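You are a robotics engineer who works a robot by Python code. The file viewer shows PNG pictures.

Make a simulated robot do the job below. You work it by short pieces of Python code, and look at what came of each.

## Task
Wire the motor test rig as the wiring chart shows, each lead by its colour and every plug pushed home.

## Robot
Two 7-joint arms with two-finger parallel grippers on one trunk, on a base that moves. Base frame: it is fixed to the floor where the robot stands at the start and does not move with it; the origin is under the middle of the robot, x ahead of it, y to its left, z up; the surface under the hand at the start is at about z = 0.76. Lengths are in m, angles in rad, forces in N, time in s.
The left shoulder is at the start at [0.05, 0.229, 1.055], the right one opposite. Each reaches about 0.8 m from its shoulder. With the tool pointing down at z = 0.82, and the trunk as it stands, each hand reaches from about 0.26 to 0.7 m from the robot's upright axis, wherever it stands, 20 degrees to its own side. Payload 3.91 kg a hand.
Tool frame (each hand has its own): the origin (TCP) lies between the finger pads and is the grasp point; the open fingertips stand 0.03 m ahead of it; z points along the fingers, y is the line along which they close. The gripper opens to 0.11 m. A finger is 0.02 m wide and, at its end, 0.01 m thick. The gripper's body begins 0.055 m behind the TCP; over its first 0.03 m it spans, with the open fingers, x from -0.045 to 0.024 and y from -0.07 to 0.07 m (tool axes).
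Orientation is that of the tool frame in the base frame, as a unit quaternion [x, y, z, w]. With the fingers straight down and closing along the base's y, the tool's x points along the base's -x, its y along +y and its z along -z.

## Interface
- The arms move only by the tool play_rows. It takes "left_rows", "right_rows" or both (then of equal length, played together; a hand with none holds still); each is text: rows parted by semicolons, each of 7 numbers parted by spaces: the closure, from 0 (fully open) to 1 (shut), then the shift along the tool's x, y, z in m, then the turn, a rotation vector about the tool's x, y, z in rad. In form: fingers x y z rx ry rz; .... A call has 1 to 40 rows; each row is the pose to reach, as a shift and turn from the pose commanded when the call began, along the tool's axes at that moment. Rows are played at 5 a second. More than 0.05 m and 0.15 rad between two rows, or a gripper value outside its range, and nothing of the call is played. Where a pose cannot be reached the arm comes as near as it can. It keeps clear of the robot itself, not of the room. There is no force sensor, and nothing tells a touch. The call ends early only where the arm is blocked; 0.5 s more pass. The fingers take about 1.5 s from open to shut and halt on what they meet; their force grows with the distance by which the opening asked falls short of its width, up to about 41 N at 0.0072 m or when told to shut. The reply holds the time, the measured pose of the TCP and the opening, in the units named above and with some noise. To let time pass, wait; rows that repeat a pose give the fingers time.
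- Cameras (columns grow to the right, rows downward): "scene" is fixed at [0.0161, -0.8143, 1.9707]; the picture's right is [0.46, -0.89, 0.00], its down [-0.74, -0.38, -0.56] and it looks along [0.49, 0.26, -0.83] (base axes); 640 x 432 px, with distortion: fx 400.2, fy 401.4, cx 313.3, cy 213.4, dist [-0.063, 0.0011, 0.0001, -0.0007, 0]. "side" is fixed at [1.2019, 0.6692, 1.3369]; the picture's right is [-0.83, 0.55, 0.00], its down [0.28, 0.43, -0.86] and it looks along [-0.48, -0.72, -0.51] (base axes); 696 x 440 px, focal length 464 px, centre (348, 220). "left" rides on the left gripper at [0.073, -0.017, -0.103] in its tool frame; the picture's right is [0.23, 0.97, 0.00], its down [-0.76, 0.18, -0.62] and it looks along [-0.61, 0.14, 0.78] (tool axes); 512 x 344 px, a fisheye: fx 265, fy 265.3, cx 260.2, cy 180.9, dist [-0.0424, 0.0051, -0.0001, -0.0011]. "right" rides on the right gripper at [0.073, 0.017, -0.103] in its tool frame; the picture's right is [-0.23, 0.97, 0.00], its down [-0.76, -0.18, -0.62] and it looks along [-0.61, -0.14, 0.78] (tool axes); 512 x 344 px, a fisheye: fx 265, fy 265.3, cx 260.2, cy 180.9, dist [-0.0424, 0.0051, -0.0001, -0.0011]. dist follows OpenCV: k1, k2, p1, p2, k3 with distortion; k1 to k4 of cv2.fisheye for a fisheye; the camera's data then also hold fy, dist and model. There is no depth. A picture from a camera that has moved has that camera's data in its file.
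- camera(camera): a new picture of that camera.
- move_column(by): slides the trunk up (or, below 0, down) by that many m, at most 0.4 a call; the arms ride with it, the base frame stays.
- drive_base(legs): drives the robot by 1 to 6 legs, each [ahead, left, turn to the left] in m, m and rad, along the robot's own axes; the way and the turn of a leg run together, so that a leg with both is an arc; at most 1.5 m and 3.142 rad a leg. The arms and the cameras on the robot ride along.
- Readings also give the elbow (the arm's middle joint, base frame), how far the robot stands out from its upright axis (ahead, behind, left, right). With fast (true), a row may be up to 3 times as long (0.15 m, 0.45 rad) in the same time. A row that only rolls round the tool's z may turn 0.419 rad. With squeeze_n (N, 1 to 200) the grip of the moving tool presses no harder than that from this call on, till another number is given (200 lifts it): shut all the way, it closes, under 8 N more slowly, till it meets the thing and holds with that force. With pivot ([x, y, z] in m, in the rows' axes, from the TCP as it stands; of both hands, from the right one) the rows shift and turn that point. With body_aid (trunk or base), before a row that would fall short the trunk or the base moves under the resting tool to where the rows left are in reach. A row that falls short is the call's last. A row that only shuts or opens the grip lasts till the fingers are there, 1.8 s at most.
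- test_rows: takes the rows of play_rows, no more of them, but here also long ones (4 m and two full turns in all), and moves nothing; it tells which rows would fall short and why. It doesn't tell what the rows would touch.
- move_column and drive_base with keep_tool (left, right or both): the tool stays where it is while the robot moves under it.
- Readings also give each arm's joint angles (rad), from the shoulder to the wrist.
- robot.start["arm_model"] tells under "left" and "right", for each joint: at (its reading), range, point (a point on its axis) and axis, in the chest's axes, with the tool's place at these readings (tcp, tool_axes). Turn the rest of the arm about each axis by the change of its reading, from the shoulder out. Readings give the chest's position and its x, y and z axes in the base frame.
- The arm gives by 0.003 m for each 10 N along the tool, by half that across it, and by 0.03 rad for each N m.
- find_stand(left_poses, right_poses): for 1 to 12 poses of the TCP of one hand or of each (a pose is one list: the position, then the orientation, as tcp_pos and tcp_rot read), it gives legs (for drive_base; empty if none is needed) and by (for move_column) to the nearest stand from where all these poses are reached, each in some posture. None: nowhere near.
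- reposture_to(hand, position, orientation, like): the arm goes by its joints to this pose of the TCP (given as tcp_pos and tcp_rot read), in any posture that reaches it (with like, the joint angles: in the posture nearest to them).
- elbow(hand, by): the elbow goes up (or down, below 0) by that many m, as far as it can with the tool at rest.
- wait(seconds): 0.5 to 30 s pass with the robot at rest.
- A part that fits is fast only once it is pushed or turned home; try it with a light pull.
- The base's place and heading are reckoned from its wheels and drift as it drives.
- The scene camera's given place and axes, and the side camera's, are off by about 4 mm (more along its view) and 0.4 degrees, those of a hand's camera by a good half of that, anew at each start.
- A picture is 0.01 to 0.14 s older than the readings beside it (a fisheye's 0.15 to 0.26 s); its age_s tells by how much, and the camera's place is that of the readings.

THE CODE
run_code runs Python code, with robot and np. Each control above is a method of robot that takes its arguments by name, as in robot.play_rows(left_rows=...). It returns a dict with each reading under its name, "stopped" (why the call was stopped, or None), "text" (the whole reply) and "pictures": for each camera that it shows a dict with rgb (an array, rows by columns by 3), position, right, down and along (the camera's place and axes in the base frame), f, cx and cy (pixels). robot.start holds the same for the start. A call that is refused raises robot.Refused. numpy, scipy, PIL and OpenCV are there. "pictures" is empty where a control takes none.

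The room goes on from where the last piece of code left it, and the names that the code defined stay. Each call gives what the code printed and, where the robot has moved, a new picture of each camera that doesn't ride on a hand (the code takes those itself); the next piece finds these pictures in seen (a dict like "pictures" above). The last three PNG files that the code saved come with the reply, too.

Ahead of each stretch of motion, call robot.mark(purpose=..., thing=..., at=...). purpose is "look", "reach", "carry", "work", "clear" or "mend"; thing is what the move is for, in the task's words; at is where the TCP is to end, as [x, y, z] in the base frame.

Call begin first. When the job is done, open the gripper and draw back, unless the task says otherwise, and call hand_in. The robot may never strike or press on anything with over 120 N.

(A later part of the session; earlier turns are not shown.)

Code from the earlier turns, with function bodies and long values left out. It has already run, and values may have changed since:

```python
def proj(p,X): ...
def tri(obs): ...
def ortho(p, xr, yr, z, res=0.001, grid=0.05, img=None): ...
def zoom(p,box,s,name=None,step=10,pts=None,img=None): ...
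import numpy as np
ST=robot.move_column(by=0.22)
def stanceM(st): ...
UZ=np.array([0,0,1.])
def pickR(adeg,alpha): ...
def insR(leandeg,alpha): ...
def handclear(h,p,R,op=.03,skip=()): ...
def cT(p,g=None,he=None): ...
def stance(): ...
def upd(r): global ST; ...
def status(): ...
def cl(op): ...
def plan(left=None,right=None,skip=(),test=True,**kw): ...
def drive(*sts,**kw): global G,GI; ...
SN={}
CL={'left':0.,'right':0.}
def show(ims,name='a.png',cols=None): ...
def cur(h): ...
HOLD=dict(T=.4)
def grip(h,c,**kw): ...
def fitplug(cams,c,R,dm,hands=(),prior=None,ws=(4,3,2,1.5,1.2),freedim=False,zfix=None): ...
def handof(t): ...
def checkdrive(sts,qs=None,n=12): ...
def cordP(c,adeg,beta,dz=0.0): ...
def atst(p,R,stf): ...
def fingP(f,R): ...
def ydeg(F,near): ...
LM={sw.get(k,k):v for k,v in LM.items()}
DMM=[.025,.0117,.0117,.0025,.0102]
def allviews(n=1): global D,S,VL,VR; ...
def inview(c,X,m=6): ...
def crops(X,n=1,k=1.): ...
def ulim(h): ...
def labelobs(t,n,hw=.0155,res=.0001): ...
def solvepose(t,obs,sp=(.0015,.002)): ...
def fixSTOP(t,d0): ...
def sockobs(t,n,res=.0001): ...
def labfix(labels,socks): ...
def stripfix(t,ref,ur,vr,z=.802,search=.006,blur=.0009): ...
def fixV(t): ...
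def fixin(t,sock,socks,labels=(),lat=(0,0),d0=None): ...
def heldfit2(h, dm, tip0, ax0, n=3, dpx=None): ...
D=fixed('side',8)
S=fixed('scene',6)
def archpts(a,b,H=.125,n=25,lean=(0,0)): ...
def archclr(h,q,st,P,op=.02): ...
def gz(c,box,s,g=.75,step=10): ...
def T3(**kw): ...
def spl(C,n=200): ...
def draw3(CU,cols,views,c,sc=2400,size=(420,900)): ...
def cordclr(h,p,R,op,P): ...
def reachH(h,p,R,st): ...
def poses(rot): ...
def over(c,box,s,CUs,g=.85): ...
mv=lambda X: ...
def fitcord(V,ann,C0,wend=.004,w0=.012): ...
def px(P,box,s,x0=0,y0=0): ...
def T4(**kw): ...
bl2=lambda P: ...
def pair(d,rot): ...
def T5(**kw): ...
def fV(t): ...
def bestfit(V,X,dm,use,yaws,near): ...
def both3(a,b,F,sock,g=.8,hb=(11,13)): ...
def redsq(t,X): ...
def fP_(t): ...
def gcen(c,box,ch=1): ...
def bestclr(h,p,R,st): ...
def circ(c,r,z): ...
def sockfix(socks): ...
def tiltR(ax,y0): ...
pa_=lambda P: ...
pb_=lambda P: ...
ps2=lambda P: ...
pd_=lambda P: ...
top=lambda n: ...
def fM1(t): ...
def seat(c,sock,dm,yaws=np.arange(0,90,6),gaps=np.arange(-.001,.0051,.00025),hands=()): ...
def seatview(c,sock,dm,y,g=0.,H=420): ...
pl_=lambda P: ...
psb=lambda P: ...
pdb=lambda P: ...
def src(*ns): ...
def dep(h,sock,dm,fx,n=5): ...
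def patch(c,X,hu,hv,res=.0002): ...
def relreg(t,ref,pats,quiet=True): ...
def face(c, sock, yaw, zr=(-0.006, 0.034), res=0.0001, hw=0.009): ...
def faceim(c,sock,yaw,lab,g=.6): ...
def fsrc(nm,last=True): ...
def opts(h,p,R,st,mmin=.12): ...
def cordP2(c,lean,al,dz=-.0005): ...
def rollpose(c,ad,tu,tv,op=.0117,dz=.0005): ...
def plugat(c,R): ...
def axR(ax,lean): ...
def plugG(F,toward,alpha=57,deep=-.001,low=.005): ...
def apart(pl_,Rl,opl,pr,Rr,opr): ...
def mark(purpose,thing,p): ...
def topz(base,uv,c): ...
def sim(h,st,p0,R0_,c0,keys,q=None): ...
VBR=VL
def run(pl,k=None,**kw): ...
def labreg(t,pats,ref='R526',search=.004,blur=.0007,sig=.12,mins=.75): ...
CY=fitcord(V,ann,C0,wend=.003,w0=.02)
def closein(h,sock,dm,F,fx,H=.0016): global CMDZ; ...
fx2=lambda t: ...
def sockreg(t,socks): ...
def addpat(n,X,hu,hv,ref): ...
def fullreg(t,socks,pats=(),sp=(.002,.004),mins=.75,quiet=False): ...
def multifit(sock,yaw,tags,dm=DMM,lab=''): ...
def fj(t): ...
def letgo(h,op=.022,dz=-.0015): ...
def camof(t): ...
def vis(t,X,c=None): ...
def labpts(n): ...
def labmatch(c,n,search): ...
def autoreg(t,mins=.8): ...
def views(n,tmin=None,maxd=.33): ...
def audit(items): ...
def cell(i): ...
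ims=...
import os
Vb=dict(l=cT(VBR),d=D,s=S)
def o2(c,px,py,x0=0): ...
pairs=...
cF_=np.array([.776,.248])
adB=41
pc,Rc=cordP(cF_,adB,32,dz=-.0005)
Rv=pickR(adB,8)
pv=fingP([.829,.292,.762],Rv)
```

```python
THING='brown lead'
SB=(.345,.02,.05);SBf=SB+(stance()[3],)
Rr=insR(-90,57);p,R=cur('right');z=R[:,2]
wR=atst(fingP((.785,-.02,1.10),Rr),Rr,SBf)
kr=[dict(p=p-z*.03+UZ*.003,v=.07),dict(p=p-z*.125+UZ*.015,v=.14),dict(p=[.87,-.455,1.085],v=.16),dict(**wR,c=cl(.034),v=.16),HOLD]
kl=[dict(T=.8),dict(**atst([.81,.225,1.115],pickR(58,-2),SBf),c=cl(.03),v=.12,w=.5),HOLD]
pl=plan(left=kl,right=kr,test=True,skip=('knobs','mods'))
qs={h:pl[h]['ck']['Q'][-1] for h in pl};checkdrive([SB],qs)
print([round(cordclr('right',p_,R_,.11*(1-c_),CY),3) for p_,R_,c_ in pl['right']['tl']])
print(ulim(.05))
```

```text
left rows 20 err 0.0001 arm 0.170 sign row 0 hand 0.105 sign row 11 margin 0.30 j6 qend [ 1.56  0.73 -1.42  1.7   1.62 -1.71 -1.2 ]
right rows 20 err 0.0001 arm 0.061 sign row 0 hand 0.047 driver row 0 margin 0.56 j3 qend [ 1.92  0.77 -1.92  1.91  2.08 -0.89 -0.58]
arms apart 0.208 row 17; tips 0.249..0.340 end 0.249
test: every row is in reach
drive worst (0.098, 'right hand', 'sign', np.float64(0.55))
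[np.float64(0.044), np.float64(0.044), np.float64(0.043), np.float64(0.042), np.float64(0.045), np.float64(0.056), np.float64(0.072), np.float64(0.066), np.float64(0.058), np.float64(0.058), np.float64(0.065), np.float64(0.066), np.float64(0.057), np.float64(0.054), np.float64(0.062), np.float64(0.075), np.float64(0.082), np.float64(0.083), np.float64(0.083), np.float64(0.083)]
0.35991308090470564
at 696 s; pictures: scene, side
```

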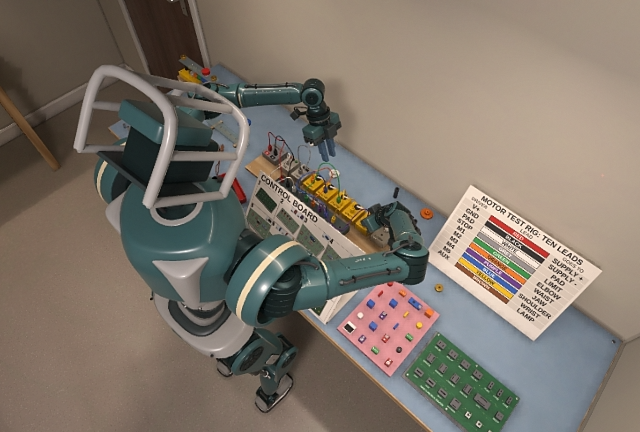

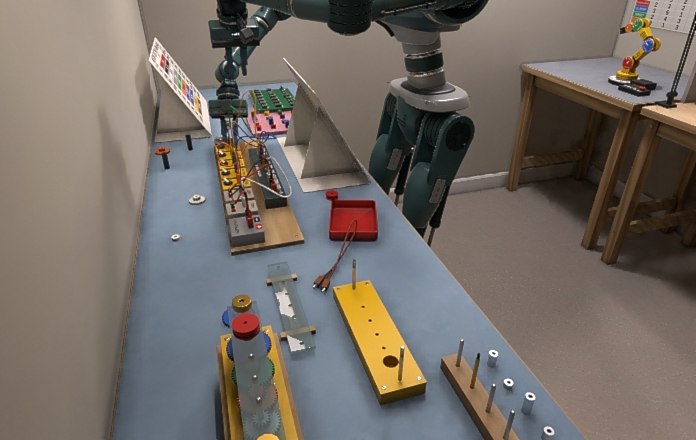

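```python
mark('clear','purple lead, JAW plug',wR['p']);run(pl)
V=allviews(2);PRE=(VL,VR)
show([zoom(S,(250,110,430,270),4.5,None,20),zoom(D,(190,60,330,230),4.2,None,20)],'a.png')
```

```text
left off target [ 0.5 -0.6  0.3] mm [-0.0053  0.001   0.0015] q [ 1.56  0.73 -1.41  1.7   1.61 -1.7  -1.2 ] op 0.0292
right off target [ 2.1 -0.2  2.1] mm [-0.0048 -0.0001 -0.001 ] q [ 1.94  0.77 -1.95  1.9   2.1  -0.88 -0.6 ] op 0.0336
at 700 s; pictures: scene, side, a.png
```

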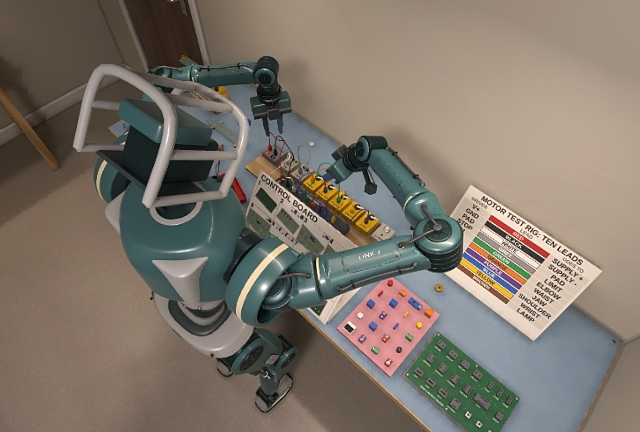

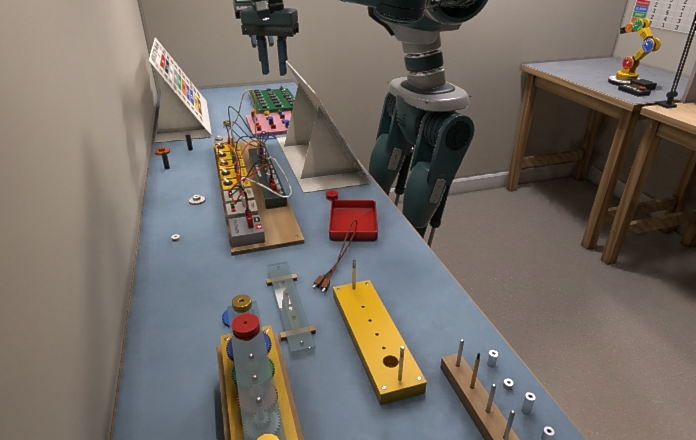

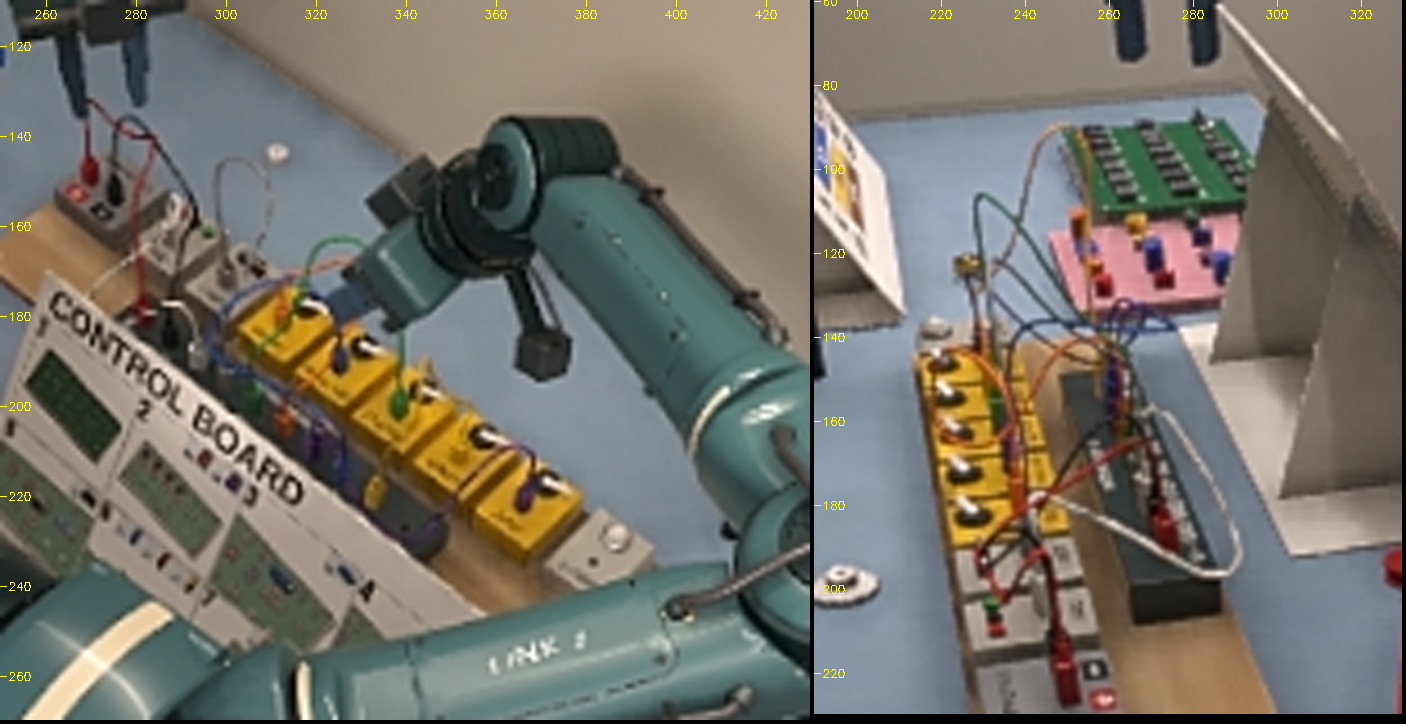

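```python
mark('reach',THING+', cord behind a plug',pc)
checkdrive([SB]);r=drive(SB);print(r['stopped']);status()
V=allviews(4)
show([zoom(SN[VL],(60,0,460,260),2.2,None,50,[proj(V['l'],LM[n]) for n in LM if inview(V['l'],LM[n])]),zoom(SN[VR],(60,0,460,260),2.2,None,50,[proj(V['r'],LM[n]) for n in LM if inview(V['r'],LM[n])])],'a.png')
```

```text
drive worst (0.098, 'right hand', 'sign', np.float64(0.64))
legs [[0.016, 0.313, -0.041]] now [0.3445 0.0184 0.0485 1.2616]
None
t 703.9 stance [0.3445 0.0184 0.0485 1.2616]
left p [0.8103 0.2224 1.115 ] z [-0.021 -0.034 -0.999] x [ 0.529  0.848 -0.04 ] op 0.0292 q [ 1.56  0.73 -1.41  1.7   1.61 -1.7  -1.2 ] armclr 0.295 wall
right p [ 0.7877 -0.0392  1.127 ] z [ 0.001  0.541 -0.841] x [-0.001 -0.841 -0.541] op 0.0336 q [ 1.94  0.77 -1.95  1.9   2.1  -0.88 -0.6 ] armclr 0.213 sign
at 704 s; pictures: scene, side, a.png
```

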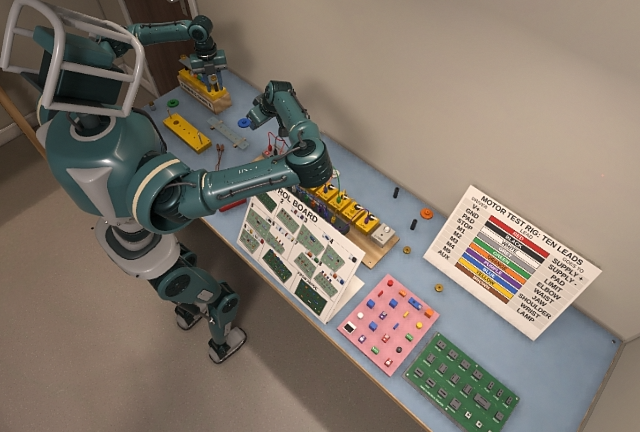

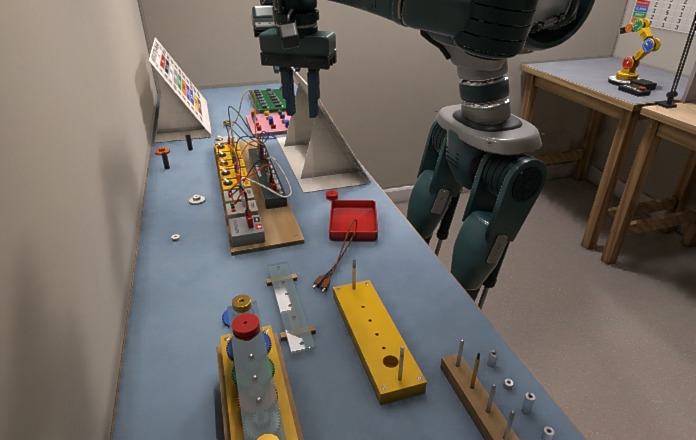

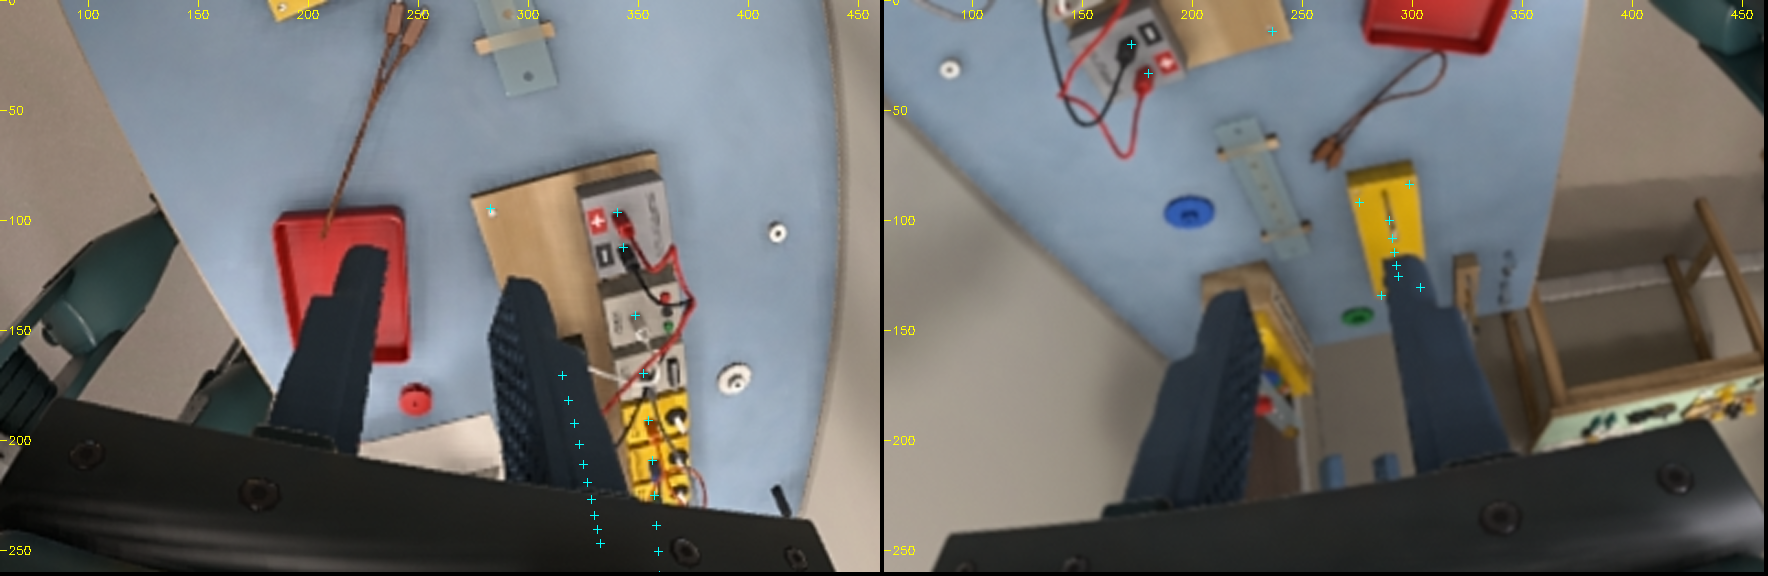

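```python
V=allviews(6)
show([gz(V['l'],(195,0,265,120),7,.8),gz(V['r'],(245,15,325,85),8,.8),gz(V['d'],(305,210,365,300),8,.8)],'a.png')
print([ (n,(proj(V['l'],LM[n])).round(1)) for n in('scL',)])
```

```text
[('scL', array([282.6,  94.5]))]
at 704 s; pictures: a.png
```

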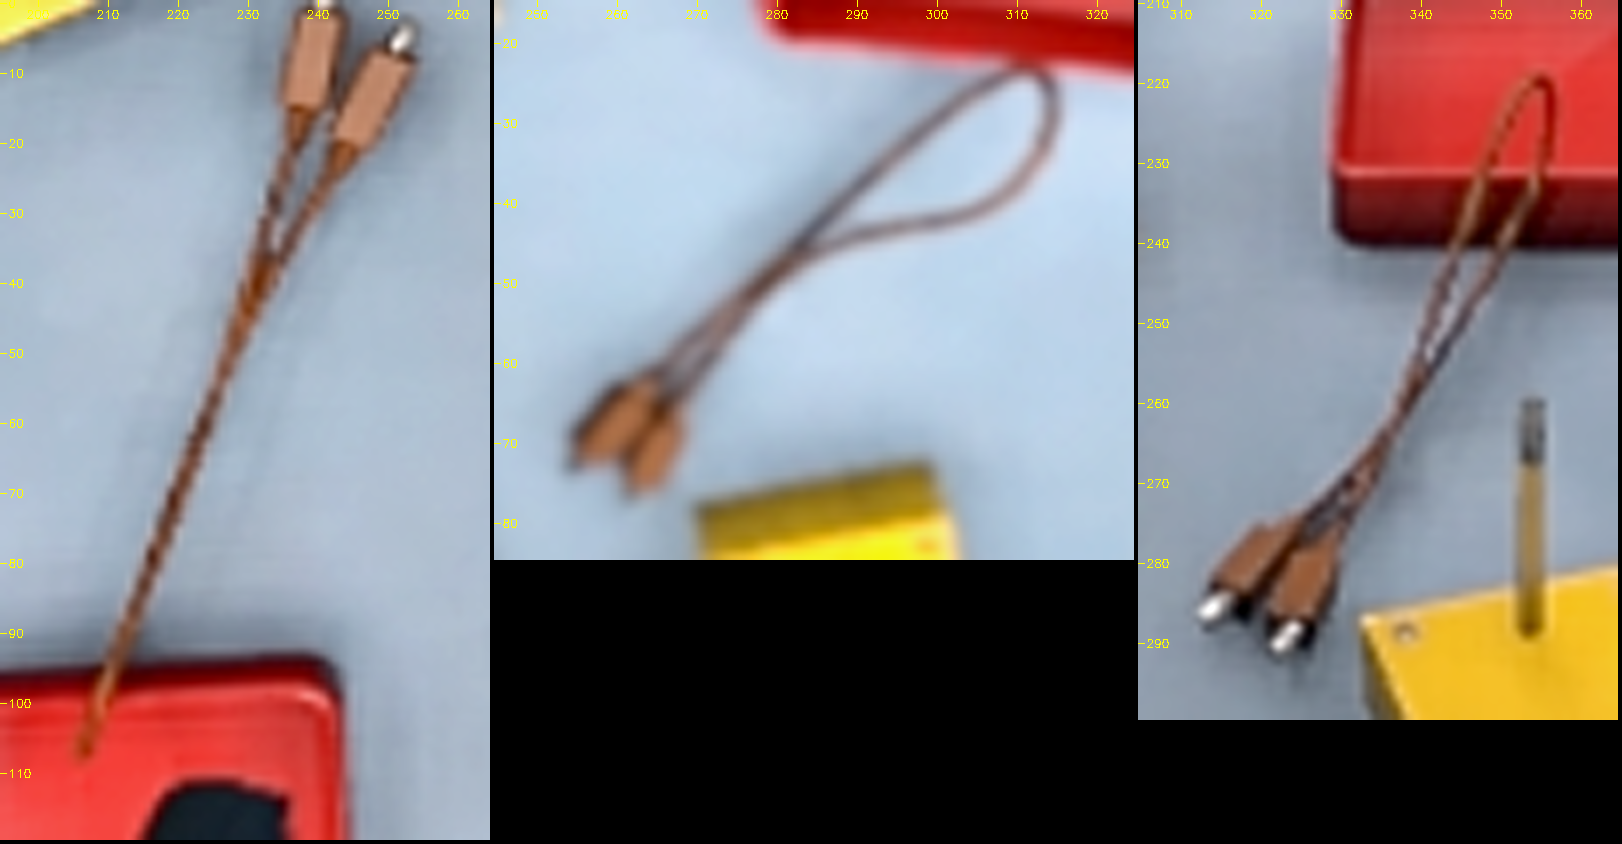

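```python
def pxs(P,box,s,x0=0): return [((x-x0)/s+box[0]-.5,y/s+box[1]-.5) for x,y in P]
bl_,br_,bd_=(195,0),(245,15),(305,210)
# check of the registration first
for k,(a_,b_,c_) in dict(far=((373,98),(612,420),(1258,560)),near=((310,58),(657,452),(1310,585))).items():
    X,e=tri([(V['l'],np.array(pxs([a_],bl_,7)[0])),(V['r'],np.array(pxs([b_],br_,8,494)[0])),(V['d'],np.array(pxs([c_],bd_,8,1138)[0]))]);print(k,X.round(4),np.round(e,1).tolist())
up=dict(l=pxs([(293,140),(275,205),(255,275),(220,370),(185,470),(150,570),(115,660),(84,750)],bl_,7),r=pxs([(690,385),(730,320),(770,280),(830,244),(900,226),(970,213),(1020,180),(1052,120),(1040,72)],br_,8,494),d=pxs([(1345,510),(1380,455),(1410,395),(1440,310),(1475,205),(1505,120),(1538,80)],bd_,8,1138))
lo=dict(l=pxs([(335,175),(300,230),(262,290),(220,380),(185,470),(150,570),(115,660),(84,750)],bl_,7),r=pxs([(665,365),(710,322),(760,280),(820,222),(890,158),(950,108),(1010,70)],br_,8,494),d=pxs([(1315,510),(1360,465),(1405,405),(1460,315),(1510,230),(1545,150),(1550,95)],bd_,8,1138))
CU=fitcord(V,up,[[.784,.272,.766],[.77,.25,.766],[.755,.227,.769],[.738,.205,.785],[.72,.182,.805],[.70,.158,.82],[.685,.14,.81]],wend=.01,w0=.02)
CLo=fitcord(V,lo,[[.793,.263,.766],[.775,.246,.764],[.755,.227,.764],[.738,.205,.768],[.72,.182,.777],[.70,.158,.79],[.685,.14,.805]],wend=.01,w0=.02)
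for C_,c0 in((CU,[.793,.2865,.766]),(CLo,[.8045,.2745,.766])):
    s=np.r_[0,np.cumsum(np.linalg.norm(np.diff(C_,axis=0),axis=1))]+np.linalg.norm(C_[0]-c0);print('len',s[-1].round(3))
    for a_ in np.arange(.03,s[-1],.01):
        P=C_[np.searchsorted(s,a_)];O=CLo if C_ is CU else CU;j=np.linalg.norm((O-P)[:,:2],axis=1).argmin();print('  %.2f'%a_,P.round(4),'other at',((O[j]-P)*1e3).round(1))
show([over(V['l'],(195,0,265,120),6,{'p':CU,'b':CLo}),over(V['r'],(245,15,325,85),8,{'p':CU,'b':CLo}),over(V['d'],(305,210,365,300),8,{'p':CU,'b':CLo})],'a.png')
```

```text
far [0.8024 0.2701 0.7659] [[-0.5, 0.2], [0.2, 0.0], [-0.7, 0.2]]
near [0.7928 0.285  0.7675] [[-0.2, -0.0], [0.2, -0.0], [-0.5, 0.0]]
cost 1.6
cost 1.5
len 0.201
  0.03 [0.7783 0.2605 0.7648] other at [ 6.2 -8.3 -1. ]
  0.04 [0.7723 0.2516 0.764 ] other at [ 4.4 -5.5 -1.2]
  0.05 [0.7667 0.244  0.7638] other at [ 3.5 -3.4 -0.5]
  0.06 [0.7605 0.2361 0.7645] other at [ 2.4 -2.1  0.2]
  0.07 [0.7542 0.2282 0.7668] other at [ 1.3 -1.4 -0.5]
  0.08 [0.7483 0.2208 0.7701] other at [ 1.  -0.4 -2.9]
  0.09 [0.7427 0.2136 0.7743] other at [ 0.5  0.1 -6.2]
  0.10 [0.7377 0.2071 0.7789] other at [ 0.1  0.2 -9.8]
  0.11 [0.7322 0.2001 0.785 ] other at [ -0.4   0.  -14.2]
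  0.12 [0.7276 0.1943 0.7911] other at [ -0.1   0.7 -18.9]
  0.13 [0.7231 0.1887 0.7976] other at [ -0.5   0.2 -23.6]
  0.14 [0.7179 0.1824 0.8046] other at [ -0.6   0.2 -28.9]
  0.15 [0.7129 0.1766 0.8103] other at [ -0.5   0.4 -33.1]
  0.16 [0.7068 0.1697 0.8156] other at [ -0.2   0.8 -36.8]
  0.17 [0.7008 0.1629 0.8194] other at [ -0.6   0.7 -38.4]
  0.18 [0.6951 0.1562 0.8214] other at [ -1.    0.6 -37. ]
  0.19 [0.6896 0.1483 0.8187] other at [ -1.4   1.3 -27.4]
  0.20 [0.6881 0.1435 0.8103] other at [ -2.9   1.6 -11.6]
len 0.193
  0.03 [0.785  0.2526 0.764 ] other at [-8.1  5.8  0.6]
  0.04 [0.7772 0.2465 0.7628] other at [-5.9  3.8  1.2]
  0.05 [0.7696 0.24   0.7634] other at [-3.8  2.7  0.4]
  0.06 [0.7623 0.2334 0.7648] other at [-2.3  2.  -0.2]
  0.07 [0.7549 0.2262 0.7663] other at [-1.2  1.3  0.7]
  0.08 [0.7481 0.2191 0.7673] other at [-0.4  0.9  3.1]
  0.09 [0.7414 0.2116 0.7684] other at [0.1 0.4 7. ]
  0.10 [0.7347 0.2038 0.7699] other at [ 0.4  0.2 11.6]
  0.11 [0.7288 0.1965 0.7718] other at [ 0.5 -0.  17. ]
  0.12 [0.7226 0.1889 0.774 ] other at [ 0.5 -0.2 23.6]
  0.13 [0.7166 0.1818 0.776 ] other at [ 0.7 -0.1 29.4]
  0.14 [0.7095 0.1738 0.778 ] other at [ 0.7 -0.2 34.8]
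  0.15 [0.703  0.1666 0.78  ] other at [ 0.4 -0.7 37.9]
  0.16 [0.697  0.1601 0.7825] other at [ 0.8 -0.6 38.2]
  0.17 [0.6912 0.1534 0.787 ] other at [ 0.9 -1.  34.2]
  0.18 [0.6868 0.1476 0.7942] other at [ 2.1 -0.9 22.5]
  0.19 [0.684  0.1432 0.8028] other at [ 4.  -0.1  6.5]
at 704 s; pictures: a.png
```

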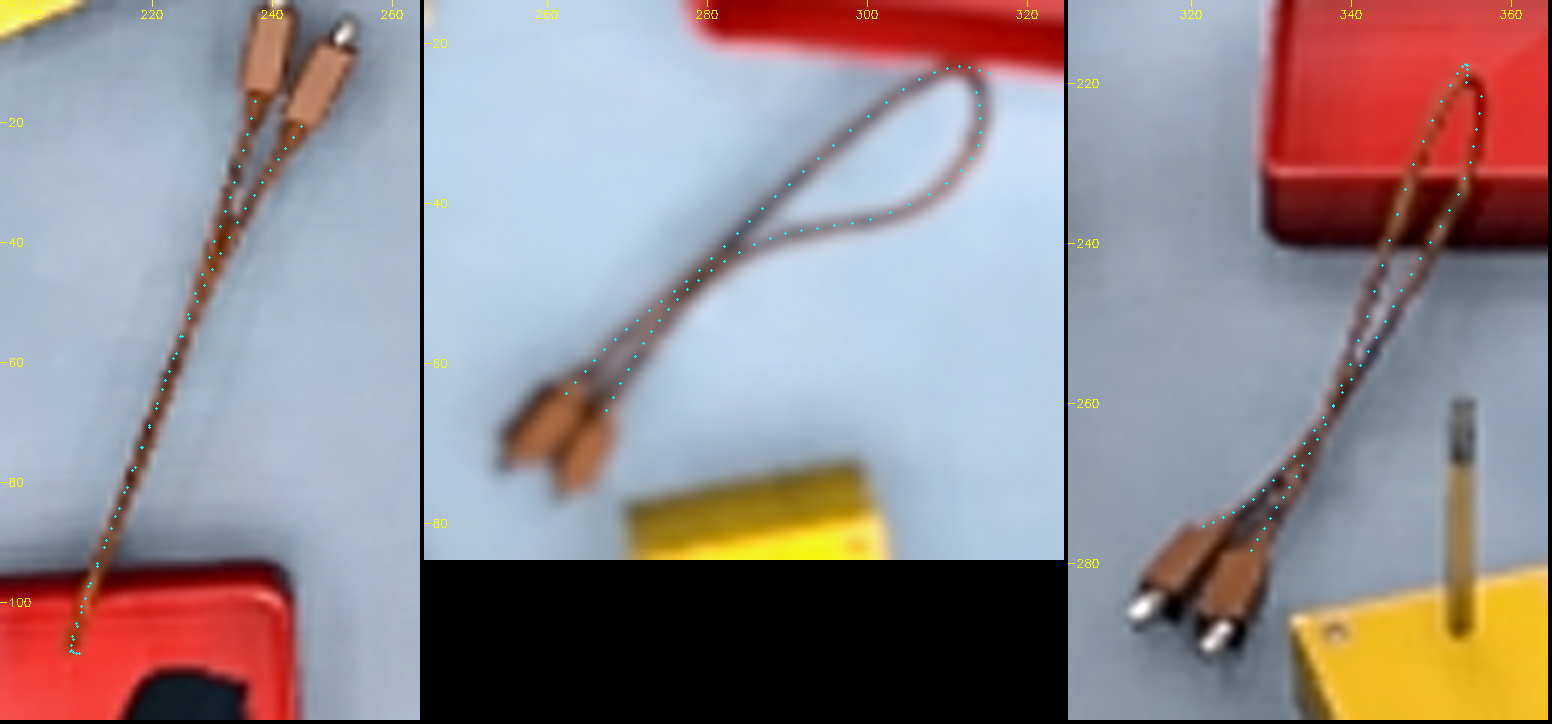

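```python
adB=52;Rc=pickR(adB,10);heel=np.array([.7333,.2015,.7755]);pc=heel-Rc@np.array([-.01,0,.03])
kl=[dict(p=pc+UZ*.13+[.012,.006,0],R=pickR(53,8),v=.17),dict(p=pc+UZ*.04,R=Rc,v=.10,c=cl(.018)),HOLD]
pl=plan(left=kl,test=True,skip=('table',));assert pl['left']['ck']['err']<.002
print(handclear('left',pc,Rc,.018,skip=('table',)))
mark('reach',THING+', upper leg of its loop',pc);run(pl)
V=allviews(4)
def tipmarks(h,p,R,op): return np.array([p+R@np.array([x,y,.03]) for x in(-.01,.01) for y in(-op/2,op/2)])
show([over(V['l'],(170,0,340,200),4,{'p':CU,'b':CLo}),over(V['r'],(245,5,335,85),7,{'p':CU,'b':CLo}),over(V['d'],(305,190,375,300),7,{'p':CU,'b':CLo})],'a.png')
```

```text
left rows 16 err 0.0000 arm 0.184 tray row 12 hand 0.043 tray row 13 margin 0.31 j6 qend [ 1.12  0.66 -1.77  1.81  0.93 -1.31 -0.96]
arms apart 0.167 row 7; tips 0.249..0.371 end 0.371
test: every row is in reach
(np.float64(0.011450873901743482), 'tray', array([0.   , 0.017, 0.   , 0.011]))
left off target [1.  1.3 1. ] mm [ 0.0016 -0.0031  0.001 ] q [ 1.11  0.66 -1.75  1.8   0.92 -1.32 -0.97] op 0.0177
at 707 s; pictures: scene, side, a.png
```

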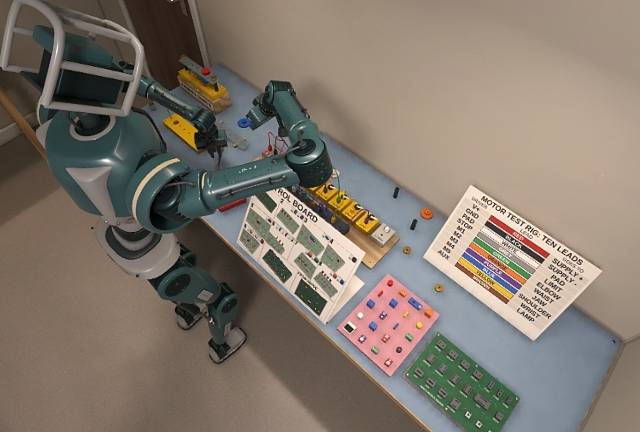

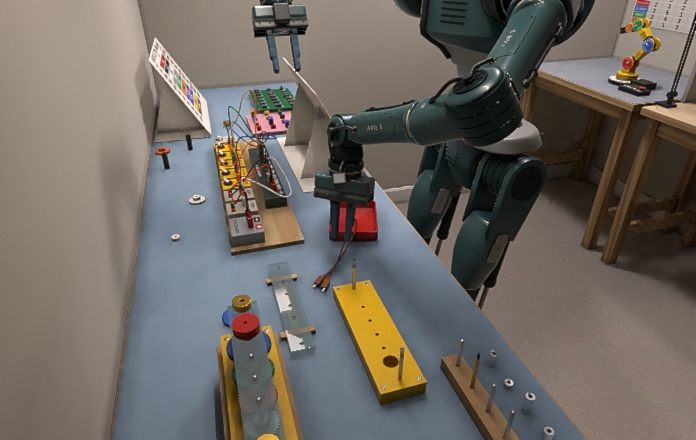

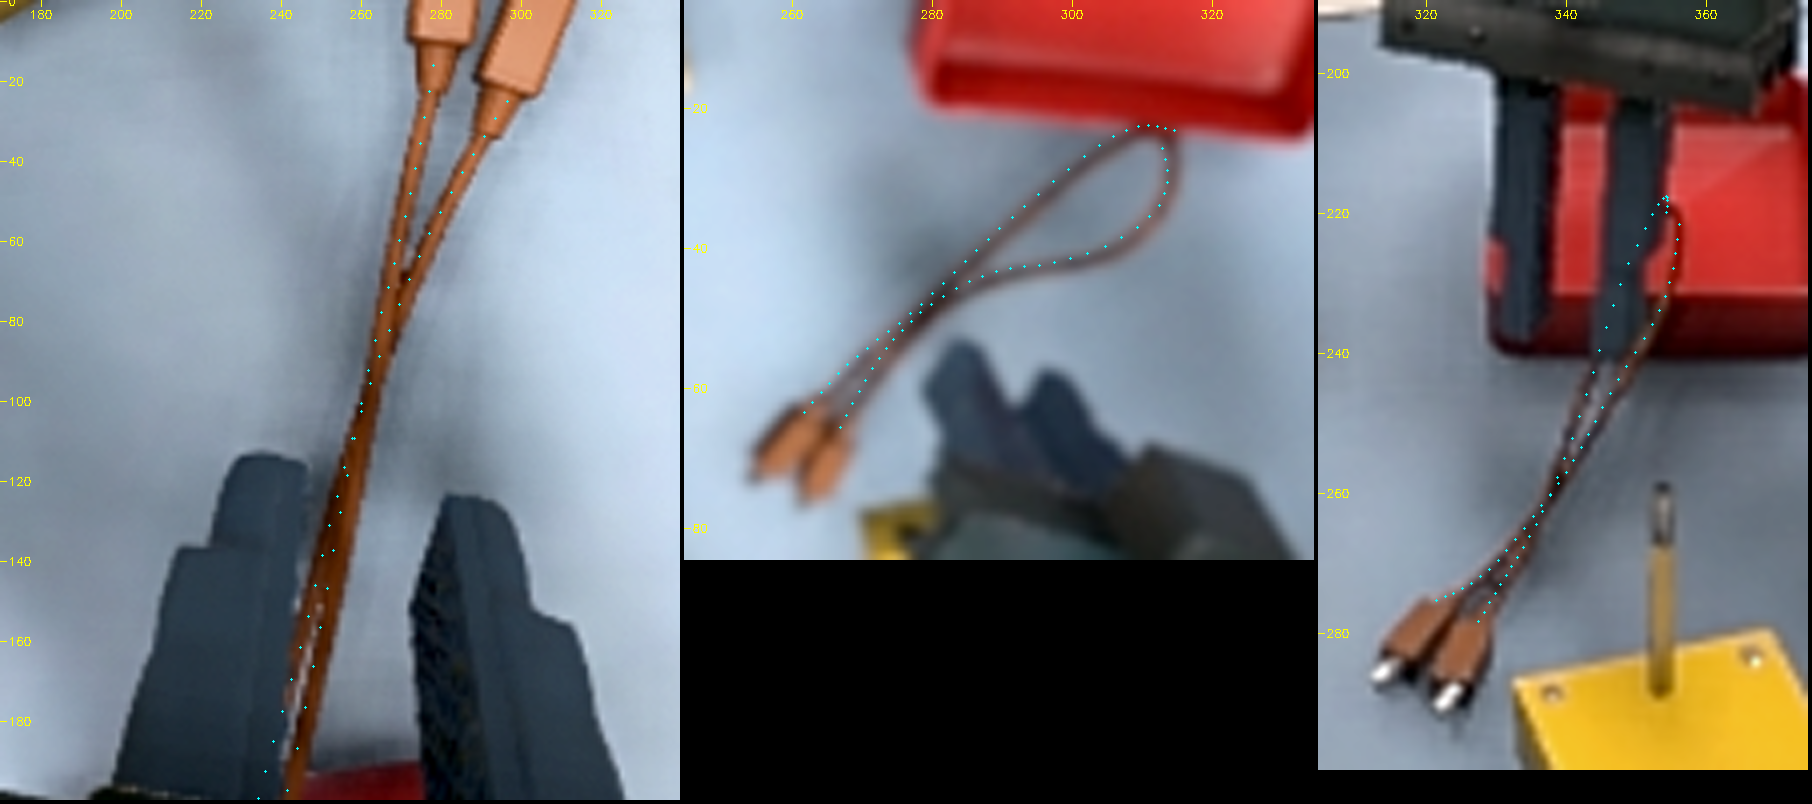

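```python
pc2=pc+np.array([.0006,-.0005,.0003])
pl=plan(left=[dict(p=pc2+UZ*.01,R=Rc,v=.07,c=cl(.015)),dict(p=pc2,v=.035),HOLD],skip=('table',),test=False);assert pl['left']['ck']['err']<.002;run(pl)
V=allviews(2);im0=[over(V['l'],(200,40,320,200),4,{}),over(V['r'],(255,15,325,75),8,{})]
r=grip('left',1.0)
V=allviews(2)
show(im0+[over(V['l'],(200,40,320,200),4,{}),over(V['d'],(315,215,365,295),7,{})],'a.png')
```

```text
left rows 9 err 0.0001 arm 0.144 tray row 5 hand 0.012 tray row 6 margin 0.68 j6 qend [ 1.04  0.61 -1.78  1.69  0.88 -1.25 -0.98]
arms apart 0.178 row 0; tips 0.371..0.401 end 0.401
left off target [ 0.1 -1.2  0.1] mm [-0.003   0.0015  0.0023] q [ 1.06  0.61 -1.8   1.7   0.88 -1.24 -0.97] op 0.0158
left opening 0.0024 t 709.6
at 710 s; pictures: scene, side, a.png
```

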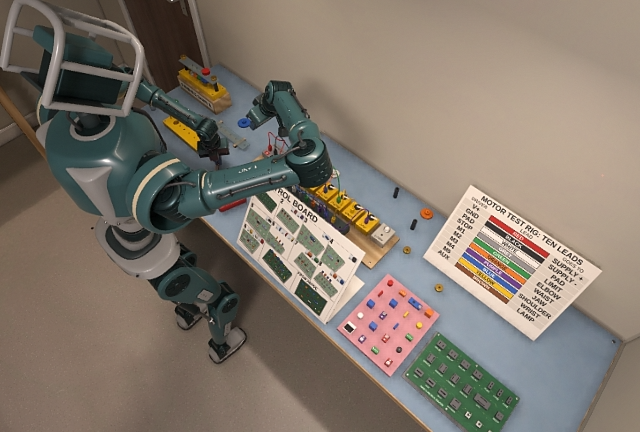

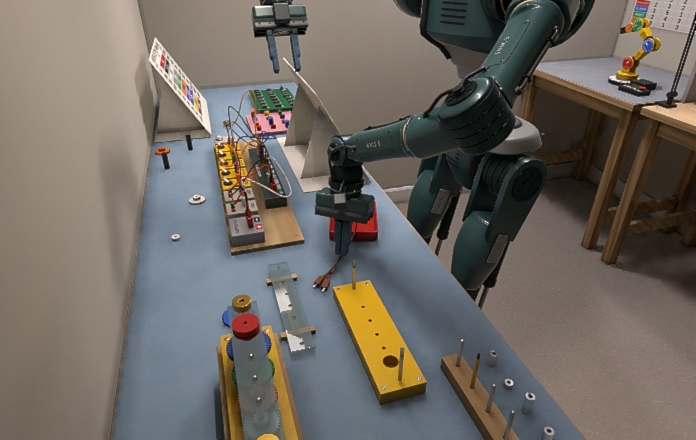

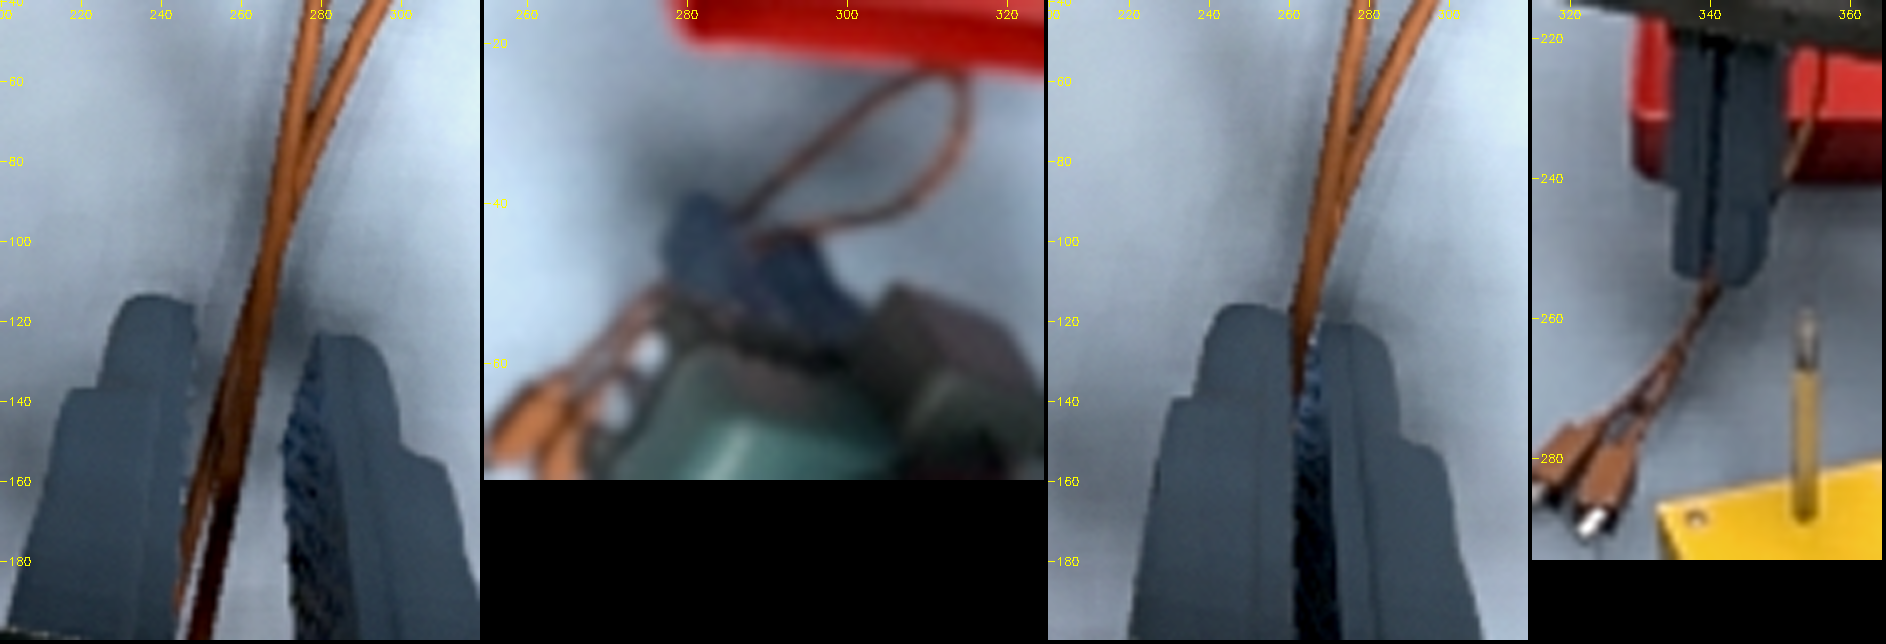

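```python
Rp=insR(90,78);fP=np.array([.785,.115,1.315])
R1=pickR(56,6);R2=pickR(64,0)
k1=[dict(p=fingP([.748,.217,.83],Rc),v=.07),dict(p=fingP([.778,.245,.93],R1),R=R1,v=.11),dict(p=fingP([.80,.255,1.04],R2),R=R2,v=.11),HOLD]
k2=[dict(p=fingP([.797,.21,1.19],insR(78,83)),R=insR(78,83),v=.12),dict(p=fingP(fP,Rp),R=Rp,v=.09),HOLD]
pl=plan(left=k1[:-1]+k2,test=False,skip=('table',))
pl=plan(left=k1,test=True,skip=('table',));assert pl['left']['ck']['err']<.002
mark('carry',THING+', up between the hands',fingP(fP,Rp));run(pl)
V=allviews(1)
show([zoom(D,(260,100,400,310),3.6,None,20),zoom(SN[VR],(180,0,380,200),3.6,None,20),zoom(SN[VL],(160,0,360,200),3,None,20)],'a.png')
```

```text
left rows 35 err 0.0002 arm 0.145 tray row 0 hand 0.015 tray row 0 margin 0.10 j6 qend [ 1.95  0.43 -1.24  1.41  1.98 -1.91 -0.46]
arms apart 0.178 row 5; tips 0.241..0.400 end 0.256
left rows 19 err 0.0001 arm 0.145 tray row 0 hand 0.015 tray row 0 margin 0.39 j6 qend [ 1.49  0.83 -1.47  1.77  1.53 -1.62 -1.13]
arms apart 0.178 row 5; tips 0.286..0.400 end 0.286
test: every row is in reach
left off target [-0.3  0.9 -0.7] mm [ 0.0076  0.0008 -0.0059] q [ 1.47  0.82 -1.45  1.78  1.51 -1.64 -1.13] op 0.0023
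at 714 s; pictures: scene, side, a.png
```

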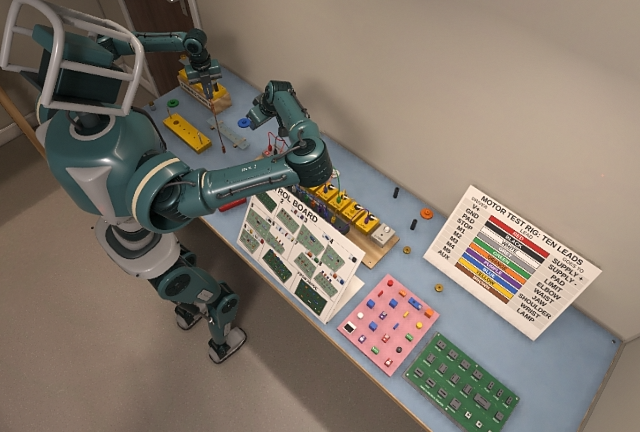

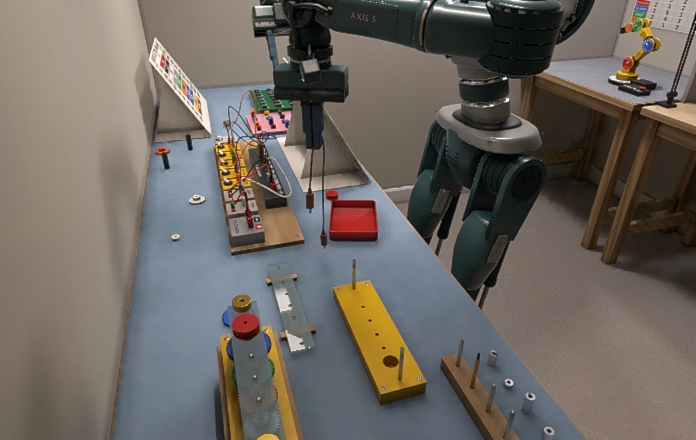

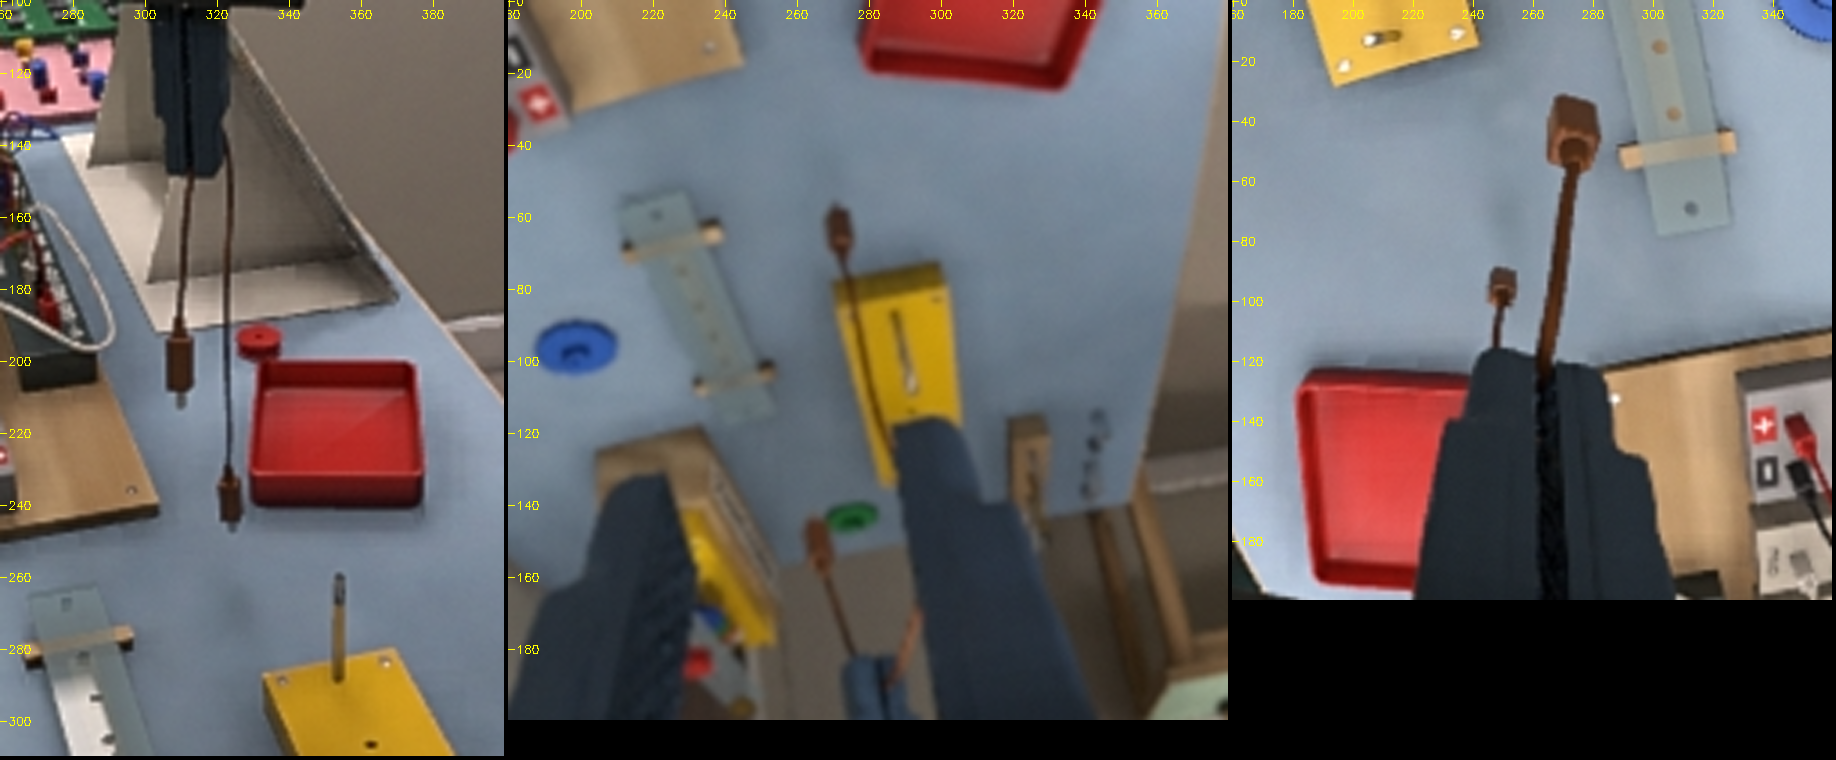

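```python
XA=T5(l=(250,95),r=(271.5,63.5),d=(323.3,238.5));XB=T5(l=(273.5,43),r=(266,150.5),d=(309.5,200.5))
p,R=cur('left');f=p+R[:,2]*.03;print('A',(XA-f).round(3),'B',(XB-f).round(3))
Rp=insR(86,80);fP=np.array([.787,.115,1.05-(XA-f)[2]])
k2=[dict(p=fingP([.797,.205,1.175],insR(76,84)),R=insR(76,84),v=.12),dict(p=fingP(fP,Rp),R=Rp,v=.085),HOLD]
pl=plan(left=k2,test=True);assert pl['left']['ck']['err']<.002
run(pl);r=upd(robot.wait(seconds=1.))
V=crops(fP+[0,-.03,(XA-f)[2]],k=1.6)
```

```text
[0.7744 0.2082 0.8213] [[-0.1, -1.7], [-0.8, -0.8], [0.5, -1.2]]
[0.8183 0.2935 0.9584] [[-1.3, -0.4], [-0.6, -0.2], [-0.0, -0.3]]
A [-0.025 -0.048 -0.218] B [ 0.019  0.037 -0.081]
left rows 19 err 0.0002 arm 0.307 wall row 6 hand 0.224 post1 row 0 margin 0.13 j6 qend [ 1.85  0.45 -1.24  1.5   1.91 -1.88 -0.5 ]
arms apart 0.169 row 16; tips 0.217..0.287 end 0.218
test: every row is in reach
left off target [-0.7  1.3 -1. ] mm [-0.0078  0.0006  0.0043] q [ 1.91  0.47 -1.32  1.5   1.96 -1.82 -0.52] op 0.0023
at 721 s; pictures: scene, side, a.png
```

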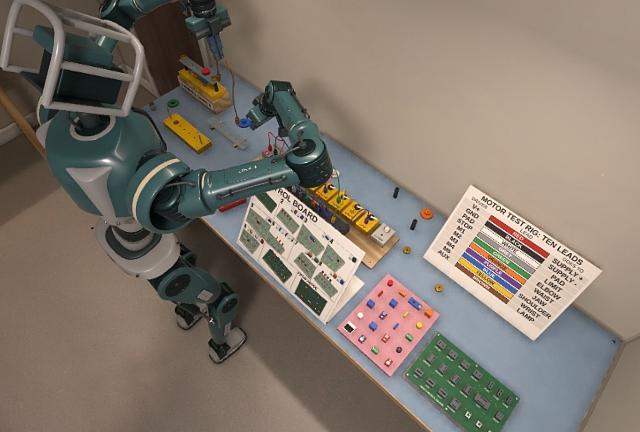

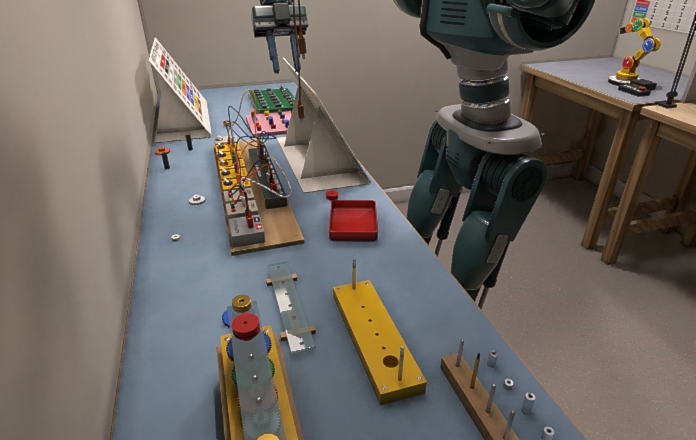

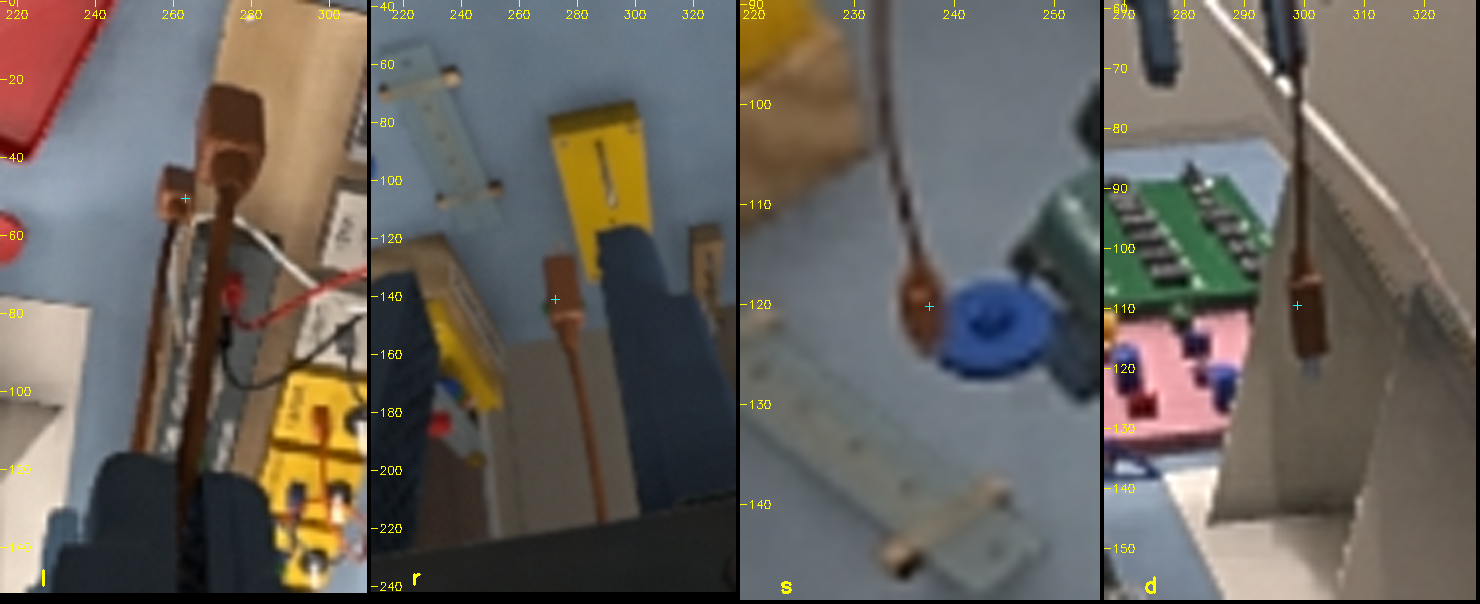

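```python
X=T5(r=(274.7,136),d=(300.6,111.5),l=(261,49))
V=allviews(3)
F=bestfit(V,X,DMM,'rdl',(-135,-120,-105,-90,-75,-60),-90);print(ydeg(F,-90))
for i in range(4):
    V=allviews(1);F_=fitplug([V['r'],V['d'],V['l']],F['c'],F['R'],DMM,[handof(VL),handof(VR)],prior=[.004]*3+[.06,.06,.2],ws=(4,3,2,1.5,1.2));print(F_['c'].round(4),F_['ax'].round(2),round(ydeg(F_,-90),1),round(F_['rms'],2),ST['clock'])
```

```text
[0.7837 0.0849 1.0453] [[0.0, 0.1], [-0.2, 0.0], [-0.2, -0.1]]
-99.3 0.3 41 | -99.0 0.3 41 | -98.3 0.29 37 | -94.6 0.28 40 | -94.4 0.28 40 | -93.9 0.28 40 | 
c [0.7838 0.0851 1.0474] tip [0.7834 0.0866 1.0248] ax [-0.02   0.067 -0.998] y [-0.084 -0.994 -0.065] sd [0.09 0.2  0.22] [0.016 0.011 0.018] dm [25.  11.7 11.7  2.5 10.2] rms 0.28 n 40
{'r': 14, 'd': 13, 'l': 13}
-94.81059097110072
[0.7838 0.0851 1.0475] [-0.02  0.06 -1.  ] -94.4 0.28 720.6
[0.7838 0.0851 1.0474] [-0.02  0.07 -1.  ] -94.6 0.28 720.6
[0.7838 0.0851 1.0475] [-0.02  0.07 -1.  ] -94.8 0.28 720.6
[0.7839 0.085  1.0475] [-0.03  0.07 -1.  ] -94.6 0.28 720.6
at 721 s; pictures: a.png
```

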